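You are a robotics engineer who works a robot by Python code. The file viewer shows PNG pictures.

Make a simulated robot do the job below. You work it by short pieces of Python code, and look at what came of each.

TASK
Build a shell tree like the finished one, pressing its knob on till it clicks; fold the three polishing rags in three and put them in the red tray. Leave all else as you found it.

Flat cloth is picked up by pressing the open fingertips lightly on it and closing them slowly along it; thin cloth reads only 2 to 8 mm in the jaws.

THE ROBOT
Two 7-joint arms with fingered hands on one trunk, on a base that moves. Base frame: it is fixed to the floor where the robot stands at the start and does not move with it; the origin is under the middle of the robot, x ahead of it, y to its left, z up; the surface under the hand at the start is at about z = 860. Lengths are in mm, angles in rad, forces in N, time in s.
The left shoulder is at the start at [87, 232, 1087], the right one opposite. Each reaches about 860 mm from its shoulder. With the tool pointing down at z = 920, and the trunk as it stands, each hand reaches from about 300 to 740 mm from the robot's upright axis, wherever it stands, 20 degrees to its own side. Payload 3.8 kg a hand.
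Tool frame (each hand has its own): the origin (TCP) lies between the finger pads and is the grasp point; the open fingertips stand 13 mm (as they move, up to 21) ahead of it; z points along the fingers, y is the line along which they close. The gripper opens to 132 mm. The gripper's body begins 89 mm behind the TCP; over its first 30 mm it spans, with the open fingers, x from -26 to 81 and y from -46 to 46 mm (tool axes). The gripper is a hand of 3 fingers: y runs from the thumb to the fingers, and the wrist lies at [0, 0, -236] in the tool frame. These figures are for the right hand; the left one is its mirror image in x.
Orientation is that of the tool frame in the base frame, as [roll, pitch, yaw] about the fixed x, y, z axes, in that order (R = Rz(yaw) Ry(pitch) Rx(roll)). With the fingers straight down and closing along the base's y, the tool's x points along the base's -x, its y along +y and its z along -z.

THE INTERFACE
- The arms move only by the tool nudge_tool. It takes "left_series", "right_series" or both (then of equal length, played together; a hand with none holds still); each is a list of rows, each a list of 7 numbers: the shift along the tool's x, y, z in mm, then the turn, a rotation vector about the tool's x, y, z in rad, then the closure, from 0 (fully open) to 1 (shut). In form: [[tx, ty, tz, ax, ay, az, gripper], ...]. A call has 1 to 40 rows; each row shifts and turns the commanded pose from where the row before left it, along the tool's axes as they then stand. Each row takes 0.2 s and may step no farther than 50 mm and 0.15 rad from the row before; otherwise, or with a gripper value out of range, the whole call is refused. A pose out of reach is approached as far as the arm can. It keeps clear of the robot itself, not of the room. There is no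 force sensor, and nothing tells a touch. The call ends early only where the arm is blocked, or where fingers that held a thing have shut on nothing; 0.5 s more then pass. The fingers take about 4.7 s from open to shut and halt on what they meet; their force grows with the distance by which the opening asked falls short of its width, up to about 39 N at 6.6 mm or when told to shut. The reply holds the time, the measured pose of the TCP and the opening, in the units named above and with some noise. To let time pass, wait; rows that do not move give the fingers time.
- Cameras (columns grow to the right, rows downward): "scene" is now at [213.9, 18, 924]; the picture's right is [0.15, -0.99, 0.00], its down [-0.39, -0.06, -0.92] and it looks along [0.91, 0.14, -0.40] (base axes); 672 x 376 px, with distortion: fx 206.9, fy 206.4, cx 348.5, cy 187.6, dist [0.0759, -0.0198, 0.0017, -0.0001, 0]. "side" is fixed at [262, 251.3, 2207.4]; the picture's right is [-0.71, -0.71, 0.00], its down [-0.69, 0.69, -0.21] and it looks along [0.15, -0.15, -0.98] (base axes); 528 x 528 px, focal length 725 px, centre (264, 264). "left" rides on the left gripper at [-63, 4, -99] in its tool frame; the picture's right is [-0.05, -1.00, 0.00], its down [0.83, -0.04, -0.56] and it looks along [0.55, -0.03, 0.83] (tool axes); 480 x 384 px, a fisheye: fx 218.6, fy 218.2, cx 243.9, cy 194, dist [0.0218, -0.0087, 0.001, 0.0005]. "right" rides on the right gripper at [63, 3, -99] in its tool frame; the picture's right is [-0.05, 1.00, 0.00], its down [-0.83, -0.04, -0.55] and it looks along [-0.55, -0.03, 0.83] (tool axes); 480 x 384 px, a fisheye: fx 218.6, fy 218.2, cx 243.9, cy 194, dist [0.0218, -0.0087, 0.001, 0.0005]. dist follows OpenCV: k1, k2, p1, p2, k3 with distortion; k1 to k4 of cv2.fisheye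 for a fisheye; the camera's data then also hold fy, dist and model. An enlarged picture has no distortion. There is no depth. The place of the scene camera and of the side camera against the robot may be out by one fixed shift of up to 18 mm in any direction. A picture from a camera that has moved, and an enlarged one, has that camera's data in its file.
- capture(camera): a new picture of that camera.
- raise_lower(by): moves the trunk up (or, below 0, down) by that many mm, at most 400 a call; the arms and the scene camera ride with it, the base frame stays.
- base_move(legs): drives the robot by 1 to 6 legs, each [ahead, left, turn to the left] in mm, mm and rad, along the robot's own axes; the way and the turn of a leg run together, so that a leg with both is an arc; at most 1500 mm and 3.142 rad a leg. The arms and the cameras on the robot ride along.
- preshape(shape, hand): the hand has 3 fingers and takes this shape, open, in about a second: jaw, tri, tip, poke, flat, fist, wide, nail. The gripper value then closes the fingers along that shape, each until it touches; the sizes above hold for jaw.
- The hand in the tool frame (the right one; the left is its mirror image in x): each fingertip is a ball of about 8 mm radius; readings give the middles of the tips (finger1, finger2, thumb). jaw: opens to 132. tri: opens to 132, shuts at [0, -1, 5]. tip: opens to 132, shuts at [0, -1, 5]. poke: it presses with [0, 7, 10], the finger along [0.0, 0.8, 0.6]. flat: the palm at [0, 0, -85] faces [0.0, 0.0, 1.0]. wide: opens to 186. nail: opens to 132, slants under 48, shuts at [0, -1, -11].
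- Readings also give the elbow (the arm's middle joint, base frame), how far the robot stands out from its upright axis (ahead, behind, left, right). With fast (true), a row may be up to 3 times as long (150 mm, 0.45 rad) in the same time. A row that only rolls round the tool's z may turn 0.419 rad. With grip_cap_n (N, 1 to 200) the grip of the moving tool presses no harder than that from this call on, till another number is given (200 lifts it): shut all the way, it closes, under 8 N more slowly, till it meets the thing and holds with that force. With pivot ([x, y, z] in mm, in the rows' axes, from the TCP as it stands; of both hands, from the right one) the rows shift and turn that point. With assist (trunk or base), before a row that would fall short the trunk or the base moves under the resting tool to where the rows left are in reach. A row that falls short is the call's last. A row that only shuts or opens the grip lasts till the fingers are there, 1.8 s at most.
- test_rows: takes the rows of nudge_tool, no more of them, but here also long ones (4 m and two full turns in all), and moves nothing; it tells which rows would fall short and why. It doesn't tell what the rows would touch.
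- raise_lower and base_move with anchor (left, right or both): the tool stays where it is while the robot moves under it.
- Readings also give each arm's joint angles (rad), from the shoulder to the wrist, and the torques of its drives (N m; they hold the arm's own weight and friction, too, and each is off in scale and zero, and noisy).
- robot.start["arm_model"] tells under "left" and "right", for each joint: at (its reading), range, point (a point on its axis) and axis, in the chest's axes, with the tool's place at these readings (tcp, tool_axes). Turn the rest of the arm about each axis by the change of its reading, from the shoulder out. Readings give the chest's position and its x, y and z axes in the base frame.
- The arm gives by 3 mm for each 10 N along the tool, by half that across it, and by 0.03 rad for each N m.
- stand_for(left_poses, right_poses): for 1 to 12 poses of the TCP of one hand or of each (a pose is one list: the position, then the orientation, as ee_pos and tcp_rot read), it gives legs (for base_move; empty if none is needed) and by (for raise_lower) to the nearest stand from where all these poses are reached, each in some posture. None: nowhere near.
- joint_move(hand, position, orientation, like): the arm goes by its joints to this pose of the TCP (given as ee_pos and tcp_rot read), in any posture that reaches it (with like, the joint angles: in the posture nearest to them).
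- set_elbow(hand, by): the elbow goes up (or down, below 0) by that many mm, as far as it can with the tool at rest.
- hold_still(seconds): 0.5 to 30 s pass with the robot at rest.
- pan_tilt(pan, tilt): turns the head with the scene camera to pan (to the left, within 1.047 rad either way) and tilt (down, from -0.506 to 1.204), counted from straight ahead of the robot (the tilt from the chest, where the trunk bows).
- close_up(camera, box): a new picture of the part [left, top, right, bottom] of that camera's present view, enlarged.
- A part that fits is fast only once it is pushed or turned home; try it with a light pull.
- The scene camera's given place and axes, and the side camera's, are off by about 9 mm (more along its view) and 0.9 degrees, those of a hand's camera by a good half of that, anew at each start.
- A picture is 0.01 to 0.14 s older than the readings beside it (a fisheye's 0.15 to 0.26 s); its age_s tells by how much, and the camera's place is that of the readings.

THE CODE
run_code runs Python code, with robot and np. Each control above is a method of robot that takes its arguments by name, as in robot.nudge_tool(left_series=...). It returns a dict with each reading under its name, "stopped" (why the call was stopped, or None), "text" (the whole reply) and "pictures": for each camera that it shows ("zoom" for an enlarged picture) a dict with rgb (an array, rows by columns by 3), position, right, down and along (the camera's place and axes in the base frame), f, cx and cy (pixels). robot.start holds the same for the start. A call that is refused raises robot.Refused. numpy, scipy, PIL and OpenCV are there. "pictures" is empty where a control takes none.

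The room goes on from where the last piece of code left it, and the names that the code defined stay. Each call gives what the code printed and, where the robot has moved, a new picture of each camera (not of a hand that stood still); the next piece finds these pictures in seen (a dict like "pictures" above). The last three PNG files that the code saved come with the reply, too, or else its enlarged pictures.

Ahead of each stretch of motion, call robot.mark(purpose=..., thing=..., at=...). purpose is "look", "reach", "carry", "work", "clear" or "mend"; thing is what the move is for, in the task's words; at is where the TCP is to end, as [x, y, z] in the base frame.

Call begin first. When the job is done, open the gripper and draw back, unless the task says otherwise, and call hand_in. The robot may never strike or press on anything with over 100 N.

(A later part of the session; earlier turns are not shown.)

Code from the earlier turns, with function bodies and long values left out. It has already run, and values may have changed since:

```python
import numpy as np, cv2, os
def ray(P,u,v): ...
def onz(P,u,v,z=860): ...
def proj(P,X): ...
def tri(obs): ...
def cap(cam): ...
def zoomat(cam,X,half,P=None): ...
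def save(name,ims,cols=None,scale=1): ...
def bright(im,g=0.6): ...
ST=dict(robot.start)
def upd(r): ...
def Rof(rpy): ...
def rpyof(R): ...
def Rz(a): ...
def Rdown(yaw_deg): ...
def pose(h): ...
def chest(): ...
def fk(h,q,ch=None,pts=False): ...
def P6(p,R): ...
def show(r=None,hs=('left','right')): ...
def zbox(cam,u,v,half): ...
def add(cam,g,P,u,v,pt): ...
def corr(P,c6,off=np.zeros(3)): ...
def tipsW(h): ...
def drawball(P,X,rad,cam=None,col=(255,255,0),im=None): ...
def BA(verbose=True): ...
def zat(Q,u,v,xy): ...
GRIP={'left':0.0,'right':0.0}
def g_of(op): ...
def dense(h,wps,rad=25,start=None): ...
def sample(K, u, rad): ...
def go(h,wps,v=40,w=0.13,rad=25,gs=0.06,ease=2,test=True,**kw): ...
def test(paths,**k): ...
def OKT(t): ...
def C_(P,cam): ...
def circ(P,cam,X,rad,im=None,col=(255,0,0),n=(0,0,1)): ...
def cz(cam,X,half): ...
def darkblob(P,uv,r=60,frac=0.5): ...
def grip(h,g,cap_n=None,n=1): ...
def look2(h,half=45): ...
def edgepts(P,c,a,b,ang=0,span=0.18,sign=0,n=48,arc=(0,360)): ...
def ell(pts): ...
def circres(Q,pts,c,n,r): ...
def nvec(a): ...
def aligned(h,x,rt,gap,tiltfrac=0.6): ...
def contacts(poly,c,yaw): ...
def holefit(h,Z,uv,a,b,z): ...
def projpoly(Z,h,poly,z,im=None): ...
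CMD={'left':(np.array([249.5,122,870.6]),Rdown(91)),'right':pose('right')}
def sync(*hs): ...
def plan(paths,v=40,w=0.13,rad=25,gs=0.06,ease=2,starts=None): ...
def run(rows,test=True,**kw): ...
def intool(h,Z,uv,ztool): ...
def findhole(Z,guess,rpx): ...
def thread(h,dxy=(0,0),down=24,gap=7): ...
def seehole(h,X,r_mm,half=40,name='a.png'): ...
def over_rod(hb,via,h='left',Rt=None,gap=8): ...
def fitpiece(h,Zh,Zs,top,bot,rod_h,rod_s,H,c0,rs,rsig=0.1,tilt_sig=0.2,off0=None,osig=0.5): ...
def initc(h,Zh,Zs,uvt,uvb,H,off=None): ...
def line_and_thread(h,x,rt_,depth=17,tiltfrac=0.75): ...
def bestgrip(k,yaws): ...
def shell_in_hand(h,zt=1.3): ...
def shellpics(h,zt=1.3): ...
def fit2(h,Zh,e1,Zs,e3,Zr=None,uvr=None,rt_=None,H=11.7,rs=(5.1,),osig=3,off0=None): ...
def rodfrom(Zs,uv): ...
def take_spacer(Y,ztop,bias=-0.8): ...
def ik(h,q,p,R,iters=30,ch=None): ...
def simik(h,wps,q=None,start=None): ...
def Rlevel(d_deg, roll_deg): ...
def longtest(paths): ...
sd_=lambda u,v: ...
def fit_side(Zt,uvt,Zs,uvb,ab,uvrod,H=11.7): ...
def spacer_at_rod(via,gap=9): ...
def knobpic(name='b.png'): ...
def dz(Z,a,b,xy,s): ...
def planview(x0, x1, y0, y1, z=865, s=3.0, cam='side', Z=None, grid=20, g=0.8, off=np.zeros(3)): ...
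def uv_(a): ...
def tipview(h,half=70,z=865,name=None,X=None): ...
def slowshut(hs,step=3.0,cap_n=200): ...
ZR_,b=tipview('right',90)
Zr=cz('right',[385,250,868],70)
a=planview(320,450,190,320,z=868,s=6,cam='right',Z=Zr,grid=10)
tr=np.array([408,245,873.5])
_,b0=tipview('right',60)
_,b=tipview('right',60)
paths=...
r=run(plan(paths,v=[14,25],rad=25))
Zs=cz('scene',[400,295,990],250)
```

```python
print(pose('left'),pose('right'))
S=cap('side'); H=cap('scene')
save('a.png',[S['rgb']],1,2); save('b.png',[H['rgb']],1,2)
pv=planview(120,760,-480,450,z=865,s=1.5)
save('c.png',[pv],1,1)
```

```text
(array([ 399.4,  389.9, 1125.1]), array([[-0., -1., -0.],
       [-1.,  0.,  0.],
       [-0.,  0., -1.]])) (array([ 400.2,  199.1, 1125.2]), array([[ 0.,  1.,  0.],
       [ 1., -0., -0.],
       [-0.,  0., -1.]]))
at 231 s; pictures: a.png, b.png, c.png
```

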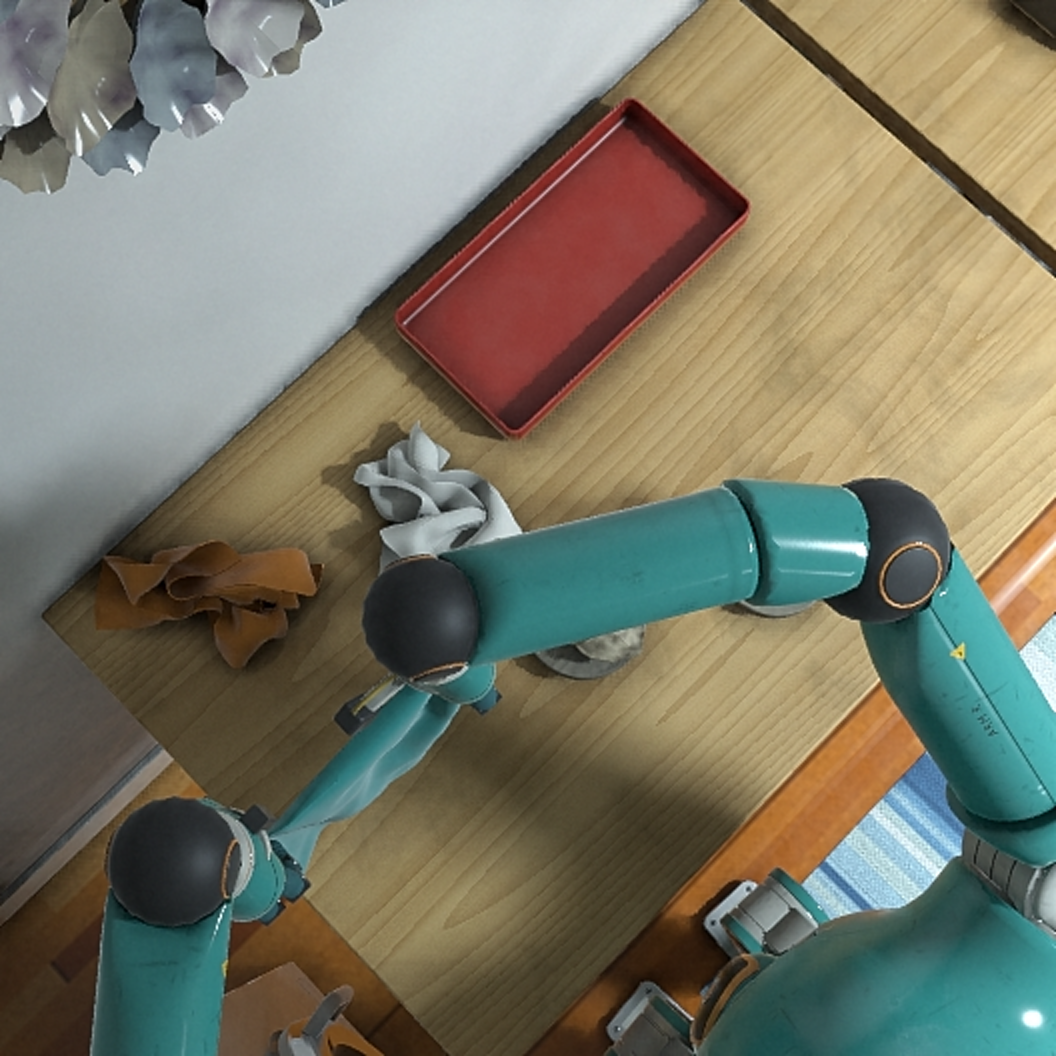

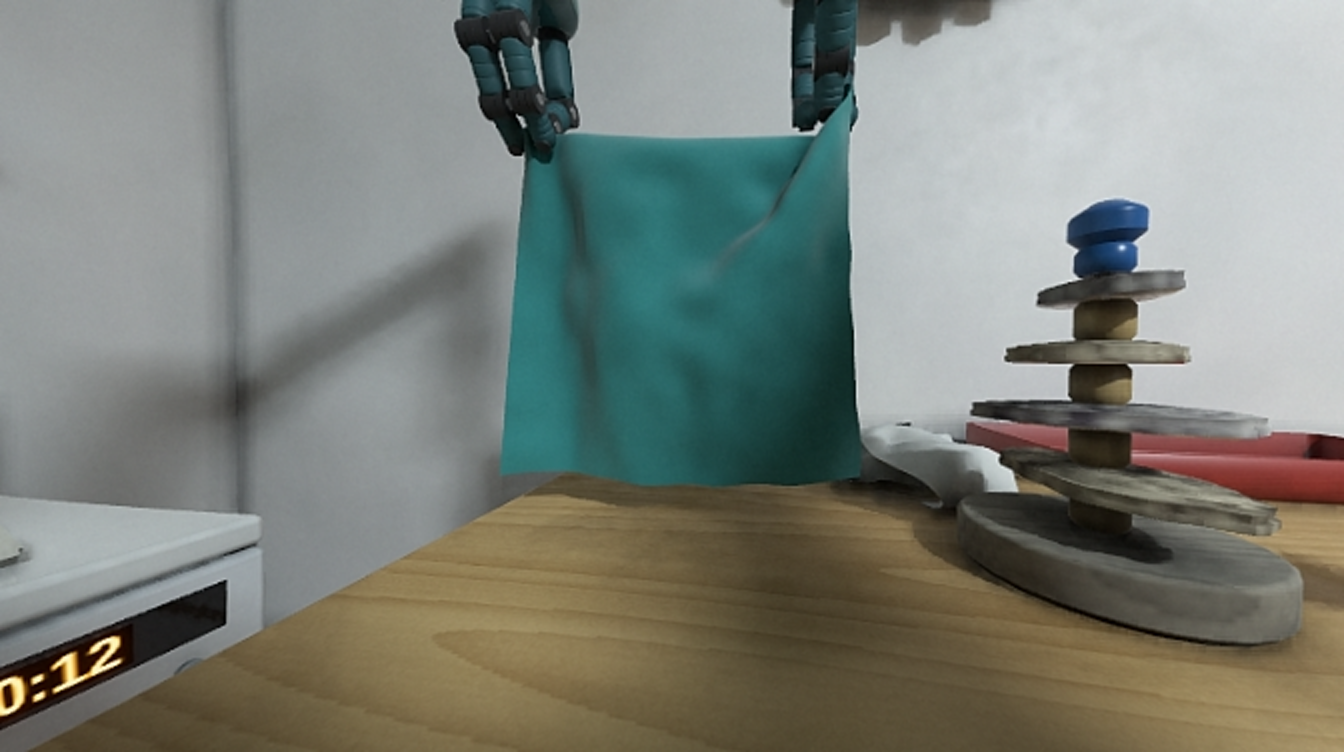

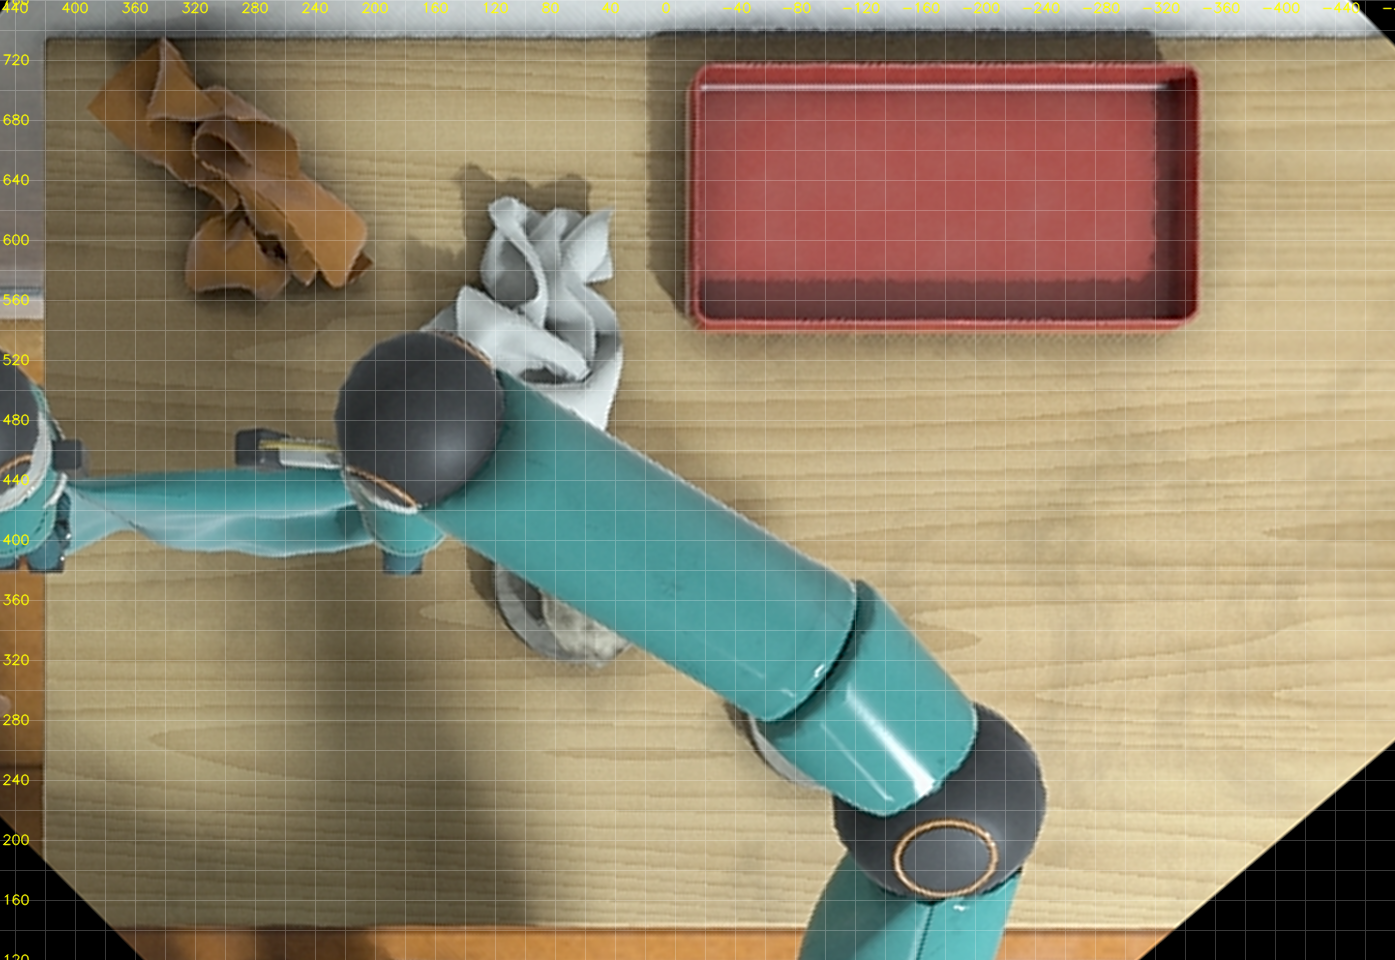

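```python
Q=C_(H,'scene')
def onx(Q,u,v,x):
    o,d=ray(Q,u,v); return o+d*(x-o[0])/d[0]
for nm,(u,v) in dict(bl=(502,473),br=(862,476),bm=(690,485),tl=(527,135),tm=(690,136),tr=(853,92)).items():
    print(nm,[onx(Q,u/2,v/2,x) for x in (390,400,410)])
L=cap('left');Rr=cap('right')
save('a.png',[bright(L,.7),bright(Rr,.7)],2,2)
Z1=cz('scene',[400,390,1115],30);Z2=cz('scene',[400,200,1115],30)
save('b.png',[bright(Z1,.6),bright(Z2,.6)],2,1)
print(ST.keys())
```

```text
bl [array([390. , 413.1, 889.8]), array([400. , 420.2, 886.8]), array([410. , 427.3, 883.9])]
br [array([390. , 173.3, 900.3]), array([400. , 171.3, 897.8]), array([410. , 169.4, 895.3])]
bm [array([390. , 278.4, 888. ]), array([400. , 280.4, 885. ]), array([410. , 282.5, 882. ])]
tl [array([ 390. ,  390.9, 1120.5]), array([ 400. ,  397.2, 1126.3]), array([ 410. ,  403.5, 1132.1])]
tm [array([ 390. ,  279.3, 1110.8]), array([ 400. ,  281.4, 1116.2]), array([ 410. ,  283.4, 1121.7])]
tr [array([ 390. ,  183.1, 1125.1]), array([ 400. ,  181.6, 1131.1]), array([ 410. ,  180. , 1137.1])]
dict_keys(['stopped', 'text', 'time_s', 'left_ee_pos', 'left_tcp_rot', 'left_opening', 'left_shape', 'left_fingertips', 'left_joint angles', 'left_joint torques', 'left_elbow', 'right_ee_pos', 'right_tcp_rot', 'right_opening', 'right_shape', 'right_fingertips', 'right_joint angles', 'right_joint torques', 'right_elbow', 'trunk travel left (down, up)', 'robot x, y, heading', 'stands out', 'chest position', 'chest axes', 'head pan, tilt', 'pictures', 'arm_model', 'taken', "left joints allow a turn about the tool's z of", "right joints allow a turn about the tool's z of", 'stopped in row 4 (right hand)'])
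at 231 s; pictures: a.png, b.png
```

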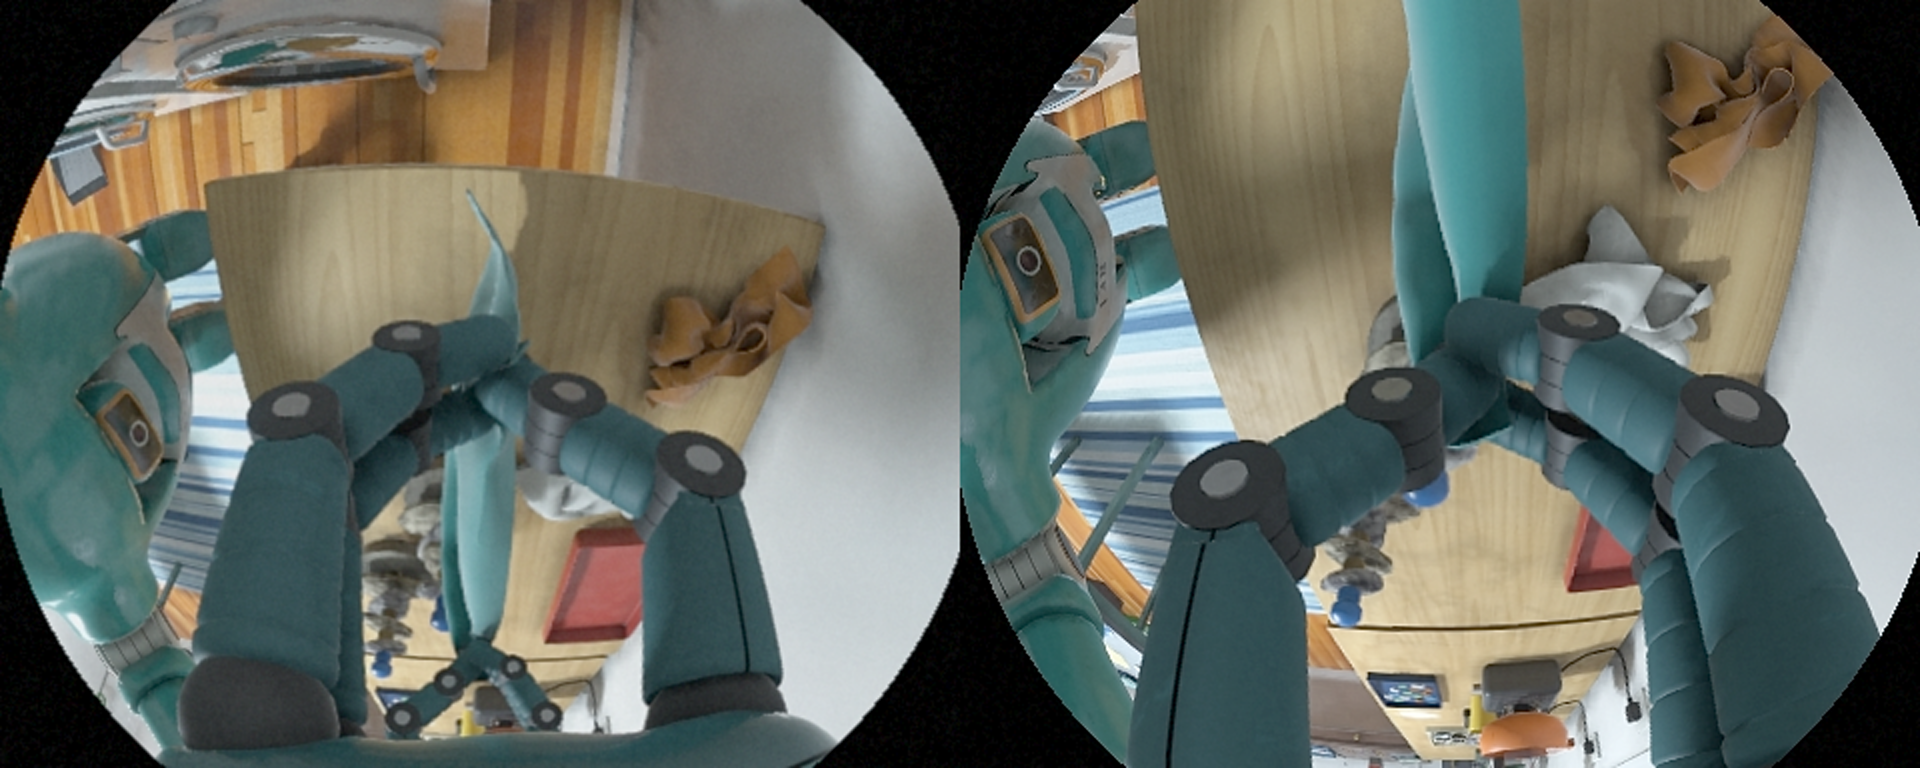

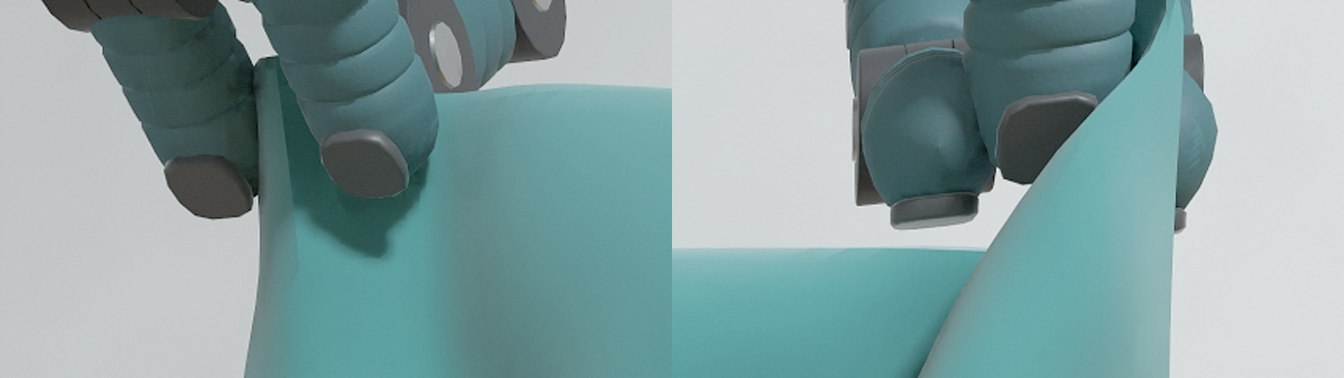

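```python
RL=Rdown(90);RR=Rdown(-90)
print(GRIP,CMD['left'][0],CMD['right'][0])
def both(pts,yl,yr,RL=RL,RR=RR,gl=None,gr=None):
    return {'left':[(np.array([x,yl,z]),RL,GRIP['left'] if gl is None else gl) for x,z in pts],'right':[(np.array([x,yr,z]),RR,GRIP['right'] if gr is None else gr) for x,z in pts]}
robot.mark(purpose='work',thing='teal polishing rag (lay it flat for folding)',at=[230,385,935])
paths={'left':[(np.array([432,386,1106.]),RL,1),(np.array([230,385,935.]),RL,1)],'right':[(np.array([432,196,1102.]),RR,1),(np.array([230,194,932.]),RR,1)]}
longtest(paths)
r=run(plan(paths,v=20,rad=12)); show(r,['left','right'])
pv=planview(150,480,120,450,z=865,s=2.5)
H=cap('scene')
save('a.png',[pv],1,1); save('b.png',[bright(cap('left'),.7),bright(cap('right'),.7)],2,2); save('c.png',[H['rgb']],1,2)
```

```text
{'left': 1.0, 'right': 1.0} [ 400.  390. 1125.] [ 400.  200. 1125.]
every row is in reach
left fingertips at the last pose, as now bent (base frame): [[227.0, 397.0, 933.0], [224.0, 373.0, 932.0], [234.0, 385.0, 935.0]]
right fingertips at the last pose, as now bent (base frame): [[232.0, 205.0, 929.0], [236.0, 181.0, 928.0], [227.0, 193.0, 932.0]]
stopped: None t 235.0
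left [230.1 384.5 934.5] yaw 90.0 tilt 0.1 open 4.8 tips [[-12.3, 3.0, 1.9], [11.5, 5.7, 2.3], [-0.2, -3.7, -0.1]] q [2.393, 1.44, -1.578, 2.445, -1.185, 1.393, 1.452] elbow [169.2, 675.1, 1211.9]
right [230.  193.6 932.3] yaw -90.2 tilt 0.1 open 1.0 tips [[12.2, 2.1, 2.6], [-11.9, 5.7, 4.4], [0.0, -2.9, -0.2]] q [2.583, 0.853, -1.682, 2.183, 2.03, -1.196, 1.724] elbow [245.2, -88.1, 1265.9]
base [-106.1, 214.5, -0.001] chest [-63.2, 208.9, 1072.8]
at 235 s; pictures: scene, right, left, side, a.png, b.png, c.png
```

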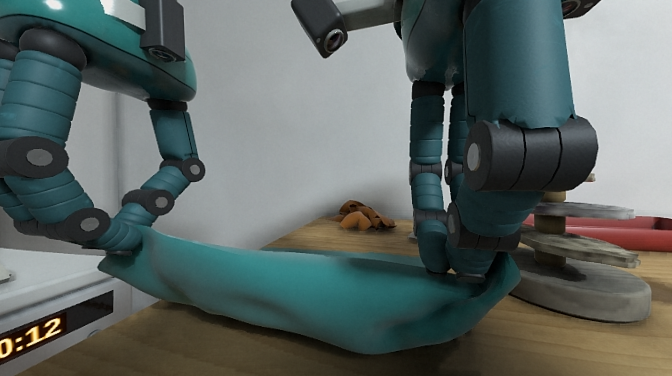

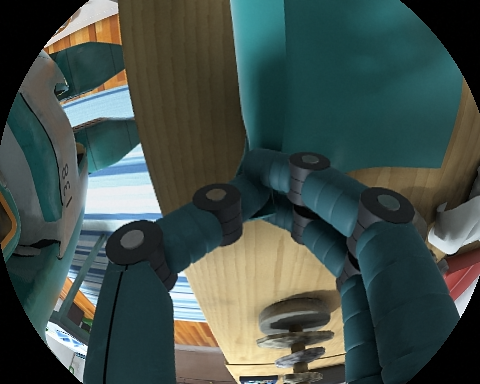

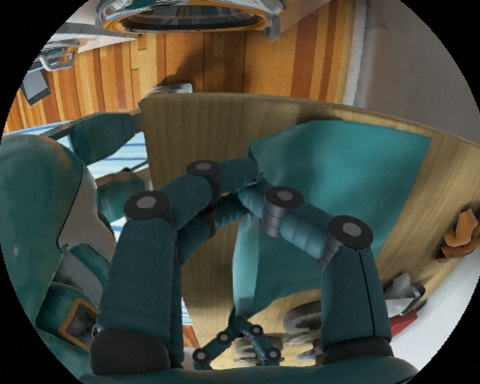

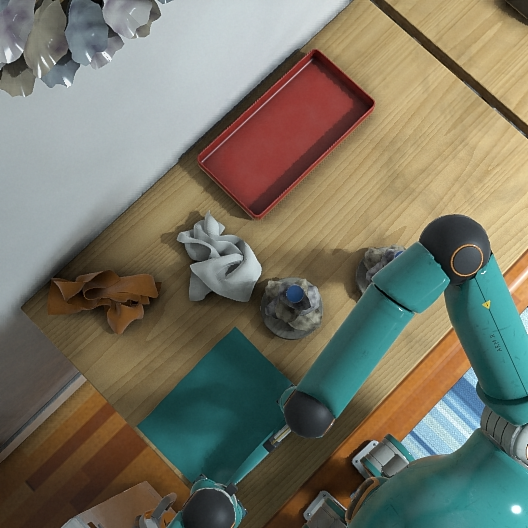

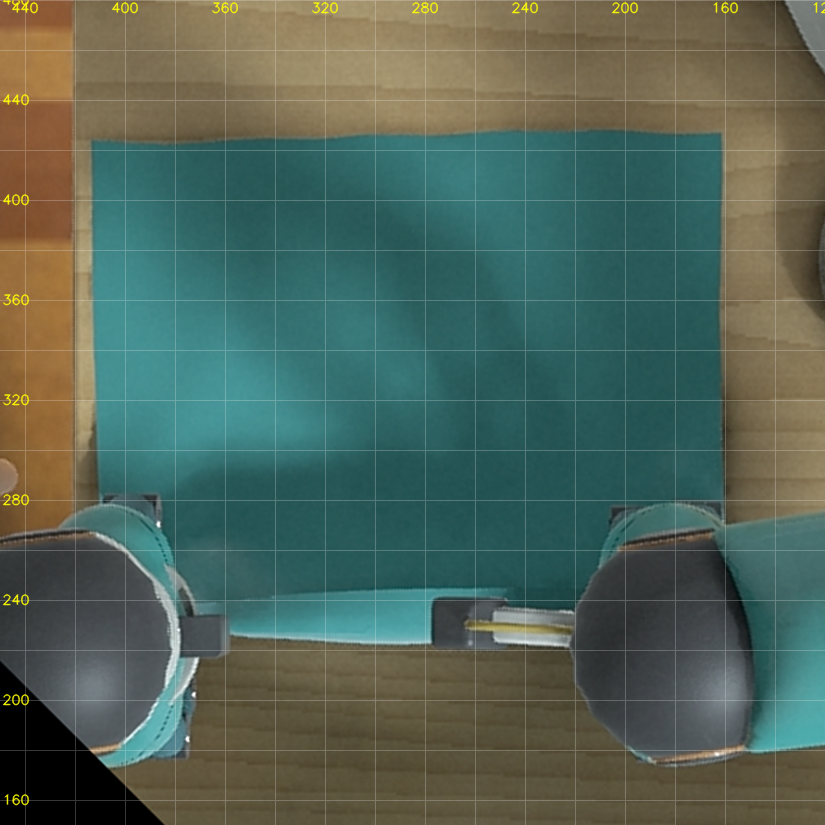

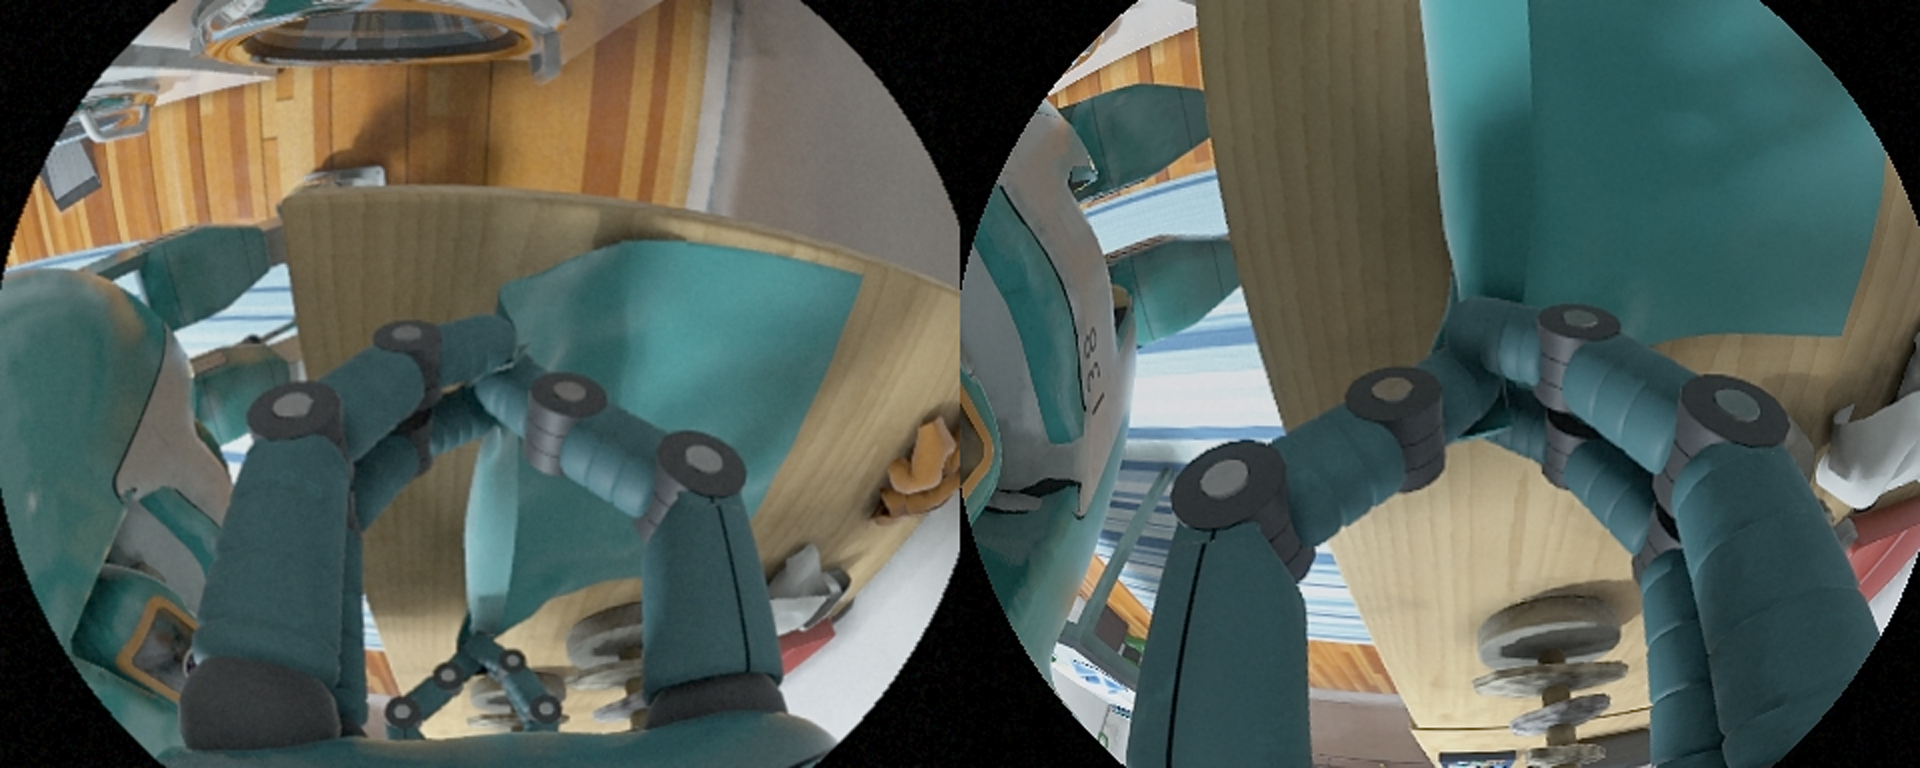

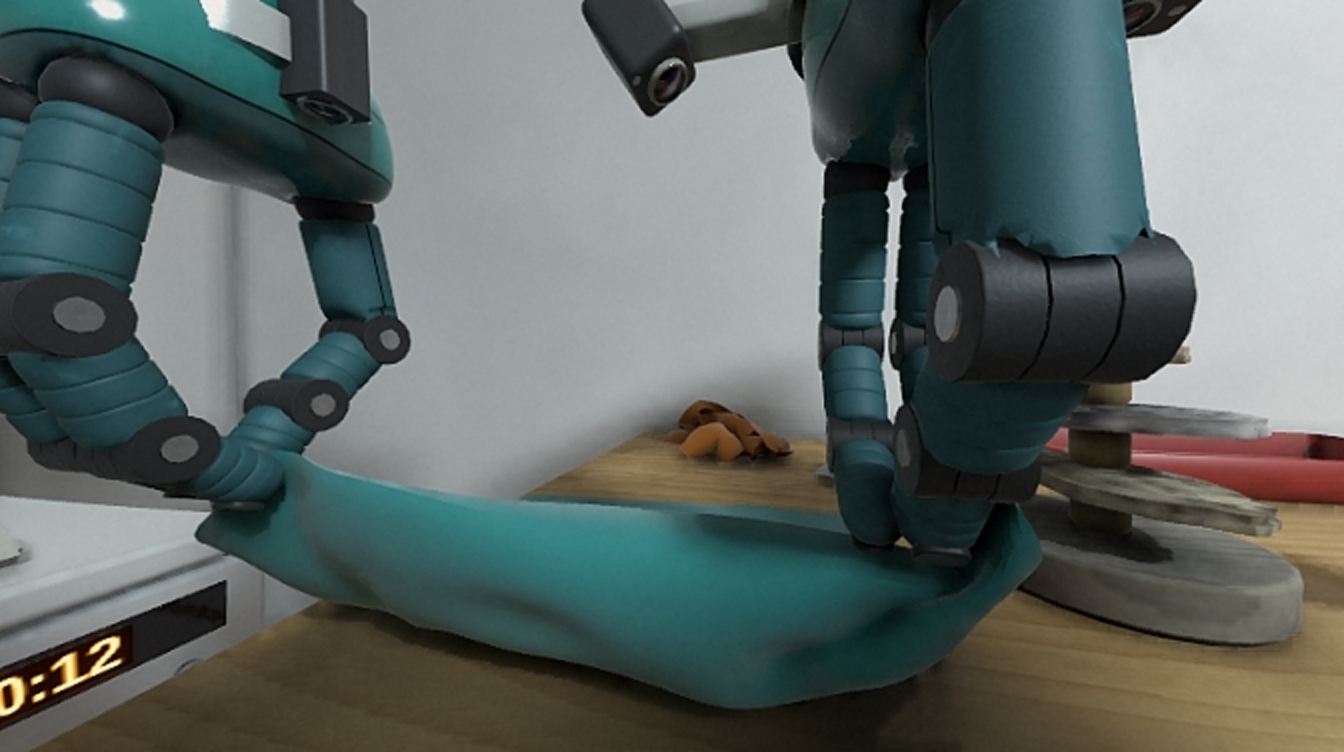

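```python
robot.mark(purpose='work',thing='teal polishing rag (first fold)',at=[332,386,884])
paths={'left':[(np.array([262,386,942.]),RL,1),(np.array([305,386,924.]),RL,1),(np.array([330,386,886.]),RL,1)],
       'right':[(np.array([262,192,939.]),RR,1),(np.array([305,189,922.]),RR,1),(np.array([330,186,885.]),RR,1)]}
r=run(plan(paths,v=14,rad=18)); show(r,['left','right'])
pv=planview(150,480,120,450,z=865,s=2.5)
H=cap('scene')
save('a.png',[pv],1,1); save('b.png',[bright(cap('left'),.7),bright(cap('right'),.7)],2,2); save('c.png',[H['rgb']],1,2)
```

```text
stopped: None t 237.8
left [330.3 385.4 885.8] yaw 89.9 tilt 0.0 open 4.8 tips [[-12.3, 3.0, 1.9], [11.5, 5.7, 2.3], [-0.2, -3.7, -0.1]] q [2.25, 1.304, -1.669, 2.124, -1.33, 1.333, 1.236] elbow [209.1, 651.0, 1186.1]
right [330.2 185.5 885.3] yaw -90.2 tilt 0.1 open 1.0 tips [[12.2, 2.1, 2.6], [-11.9, 5.7, 4.4], [0.4, -1.7, -0.2]] q [2.438, 0.826, -1.787, 1.909, 1.937, -1.19, 1.457] elbow [269.1, -88.9, 1222.9]
base [-106.1, 214.5, -0.001] chest [-63.2, 208.7, 1072.6]
at 238 s; pictures: scene, right, left, side, a.png, b.png, c.png
```

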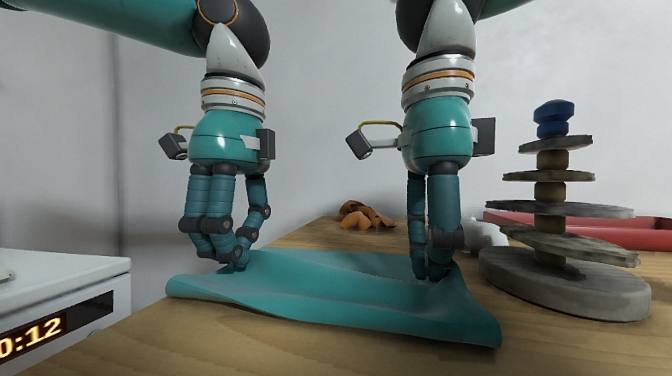

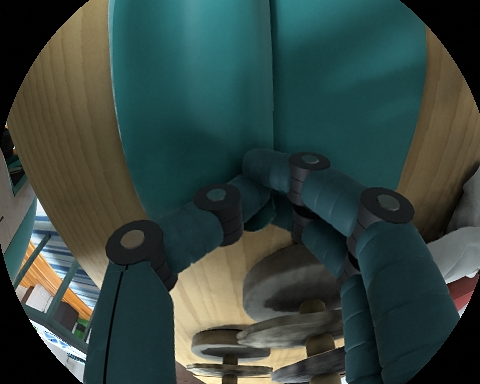

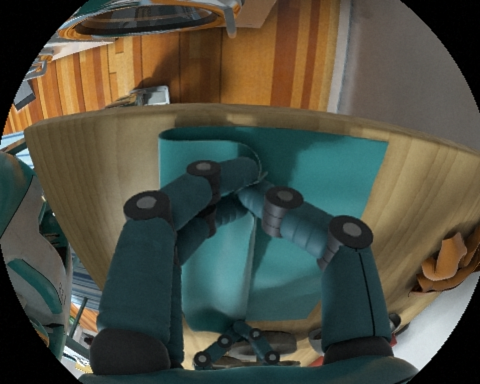

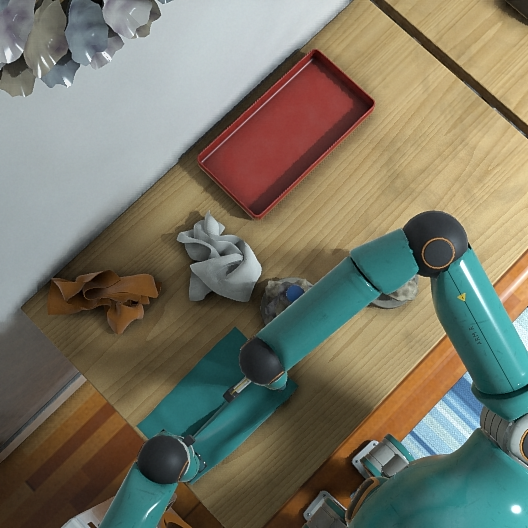

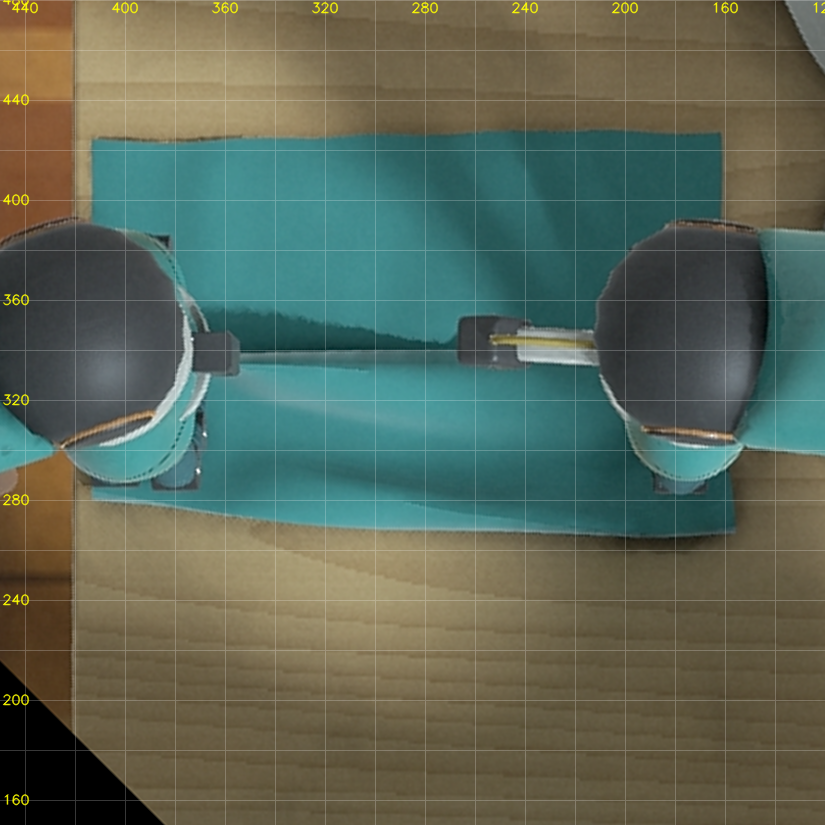

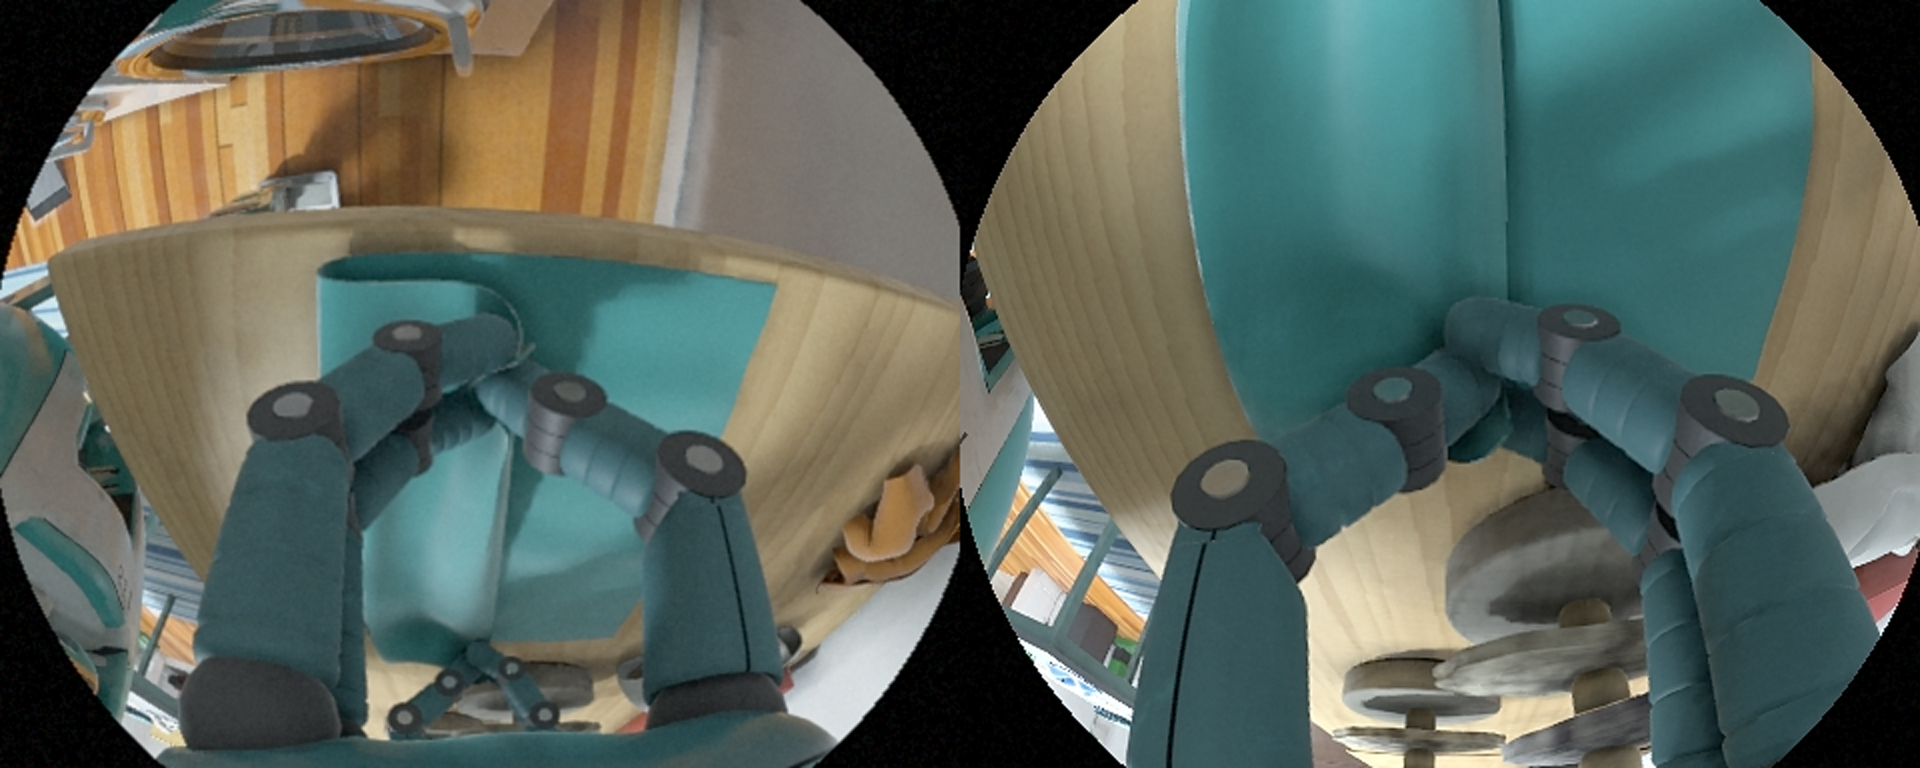

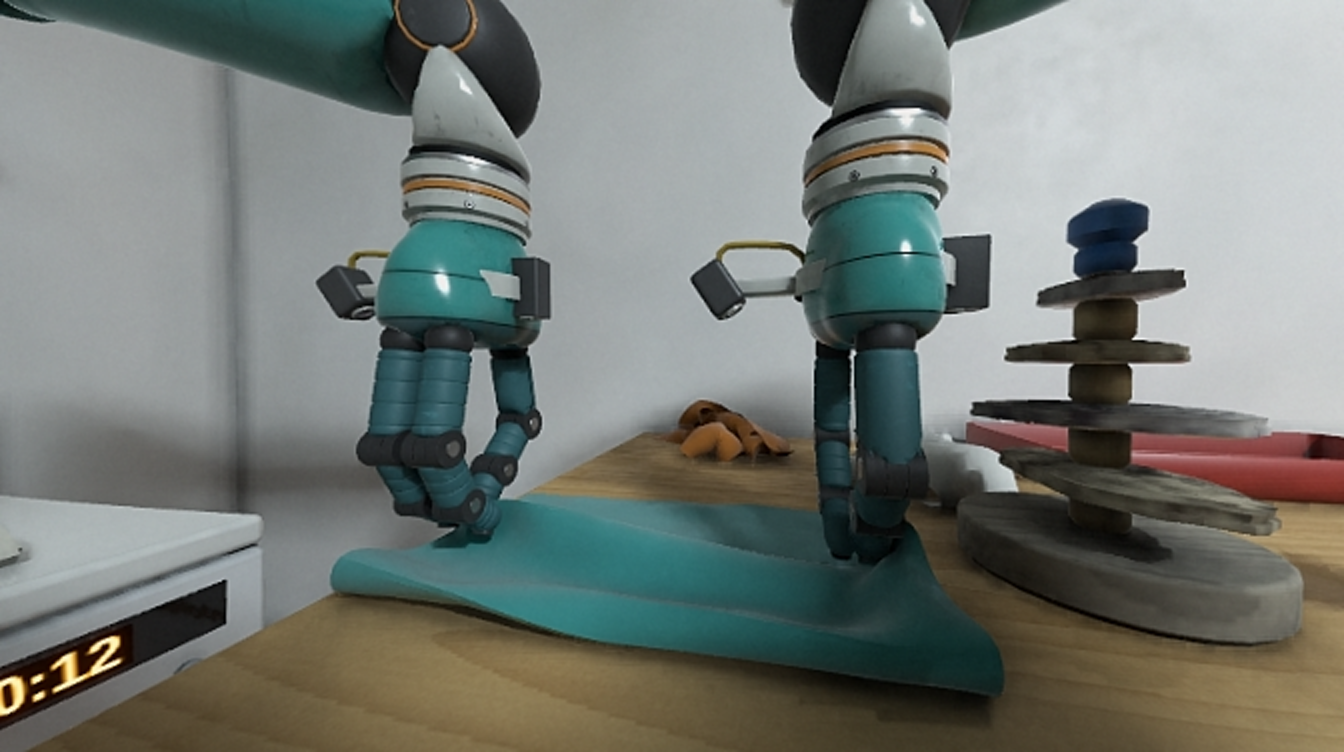

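```python
robot.mark(purpose='work',thing='teal polishing rag (first fold)',at=[306,386,884])
paths={'left':[(np.array([306,386,884.]),RL,1)],'right':[(np.array([317,186,883.]),RR,1)]}
r=run(plan(paths,v=10,rad=18)); show(r,['left','right'])
pv=planview(150,480,120,450,z=865,s=2.5)
H=cap('scene')
save('a.png',[pv],1,1); save('b.png',[bright(cap('left'),.7),bright(cap('right'),.7)],2,2); save('c.png',[H['rgb']],1,2)
```

```text
stopped: None t 239.0
left [306.7 386.  884.3] yaw 89.9 tilt 0.0 open 4.8 tips [[-12.3, 3.0, 1.9], [11.5, 5.7, 2.3], [-0.2, -3.7, -0.1]] q [2.251, 1.337, -1.66, 2.217, -1.344, 1.326, 1.3] elbow [201.0, 657.8, 1186.1]
right [317.  186.1 883.9] yaw -90.2 tilt 0.2 open 1.0 tips [[12.2, 2.1, 2.6], [-11.9, 5.7, 4.4], [0.4, -1.7, -0.2]] q [2.443, 0.829, -1.785, 1.957, 1.927, -1.178, 1.503] elbow [267.9, -88.9, 1225.0]
base [-106.1, 214.5, -0.001] chest [-63.3, 208.9, 1072.5]
at 239 s; pictures: scene, right, left, side, a.png, b.png, c.png
```

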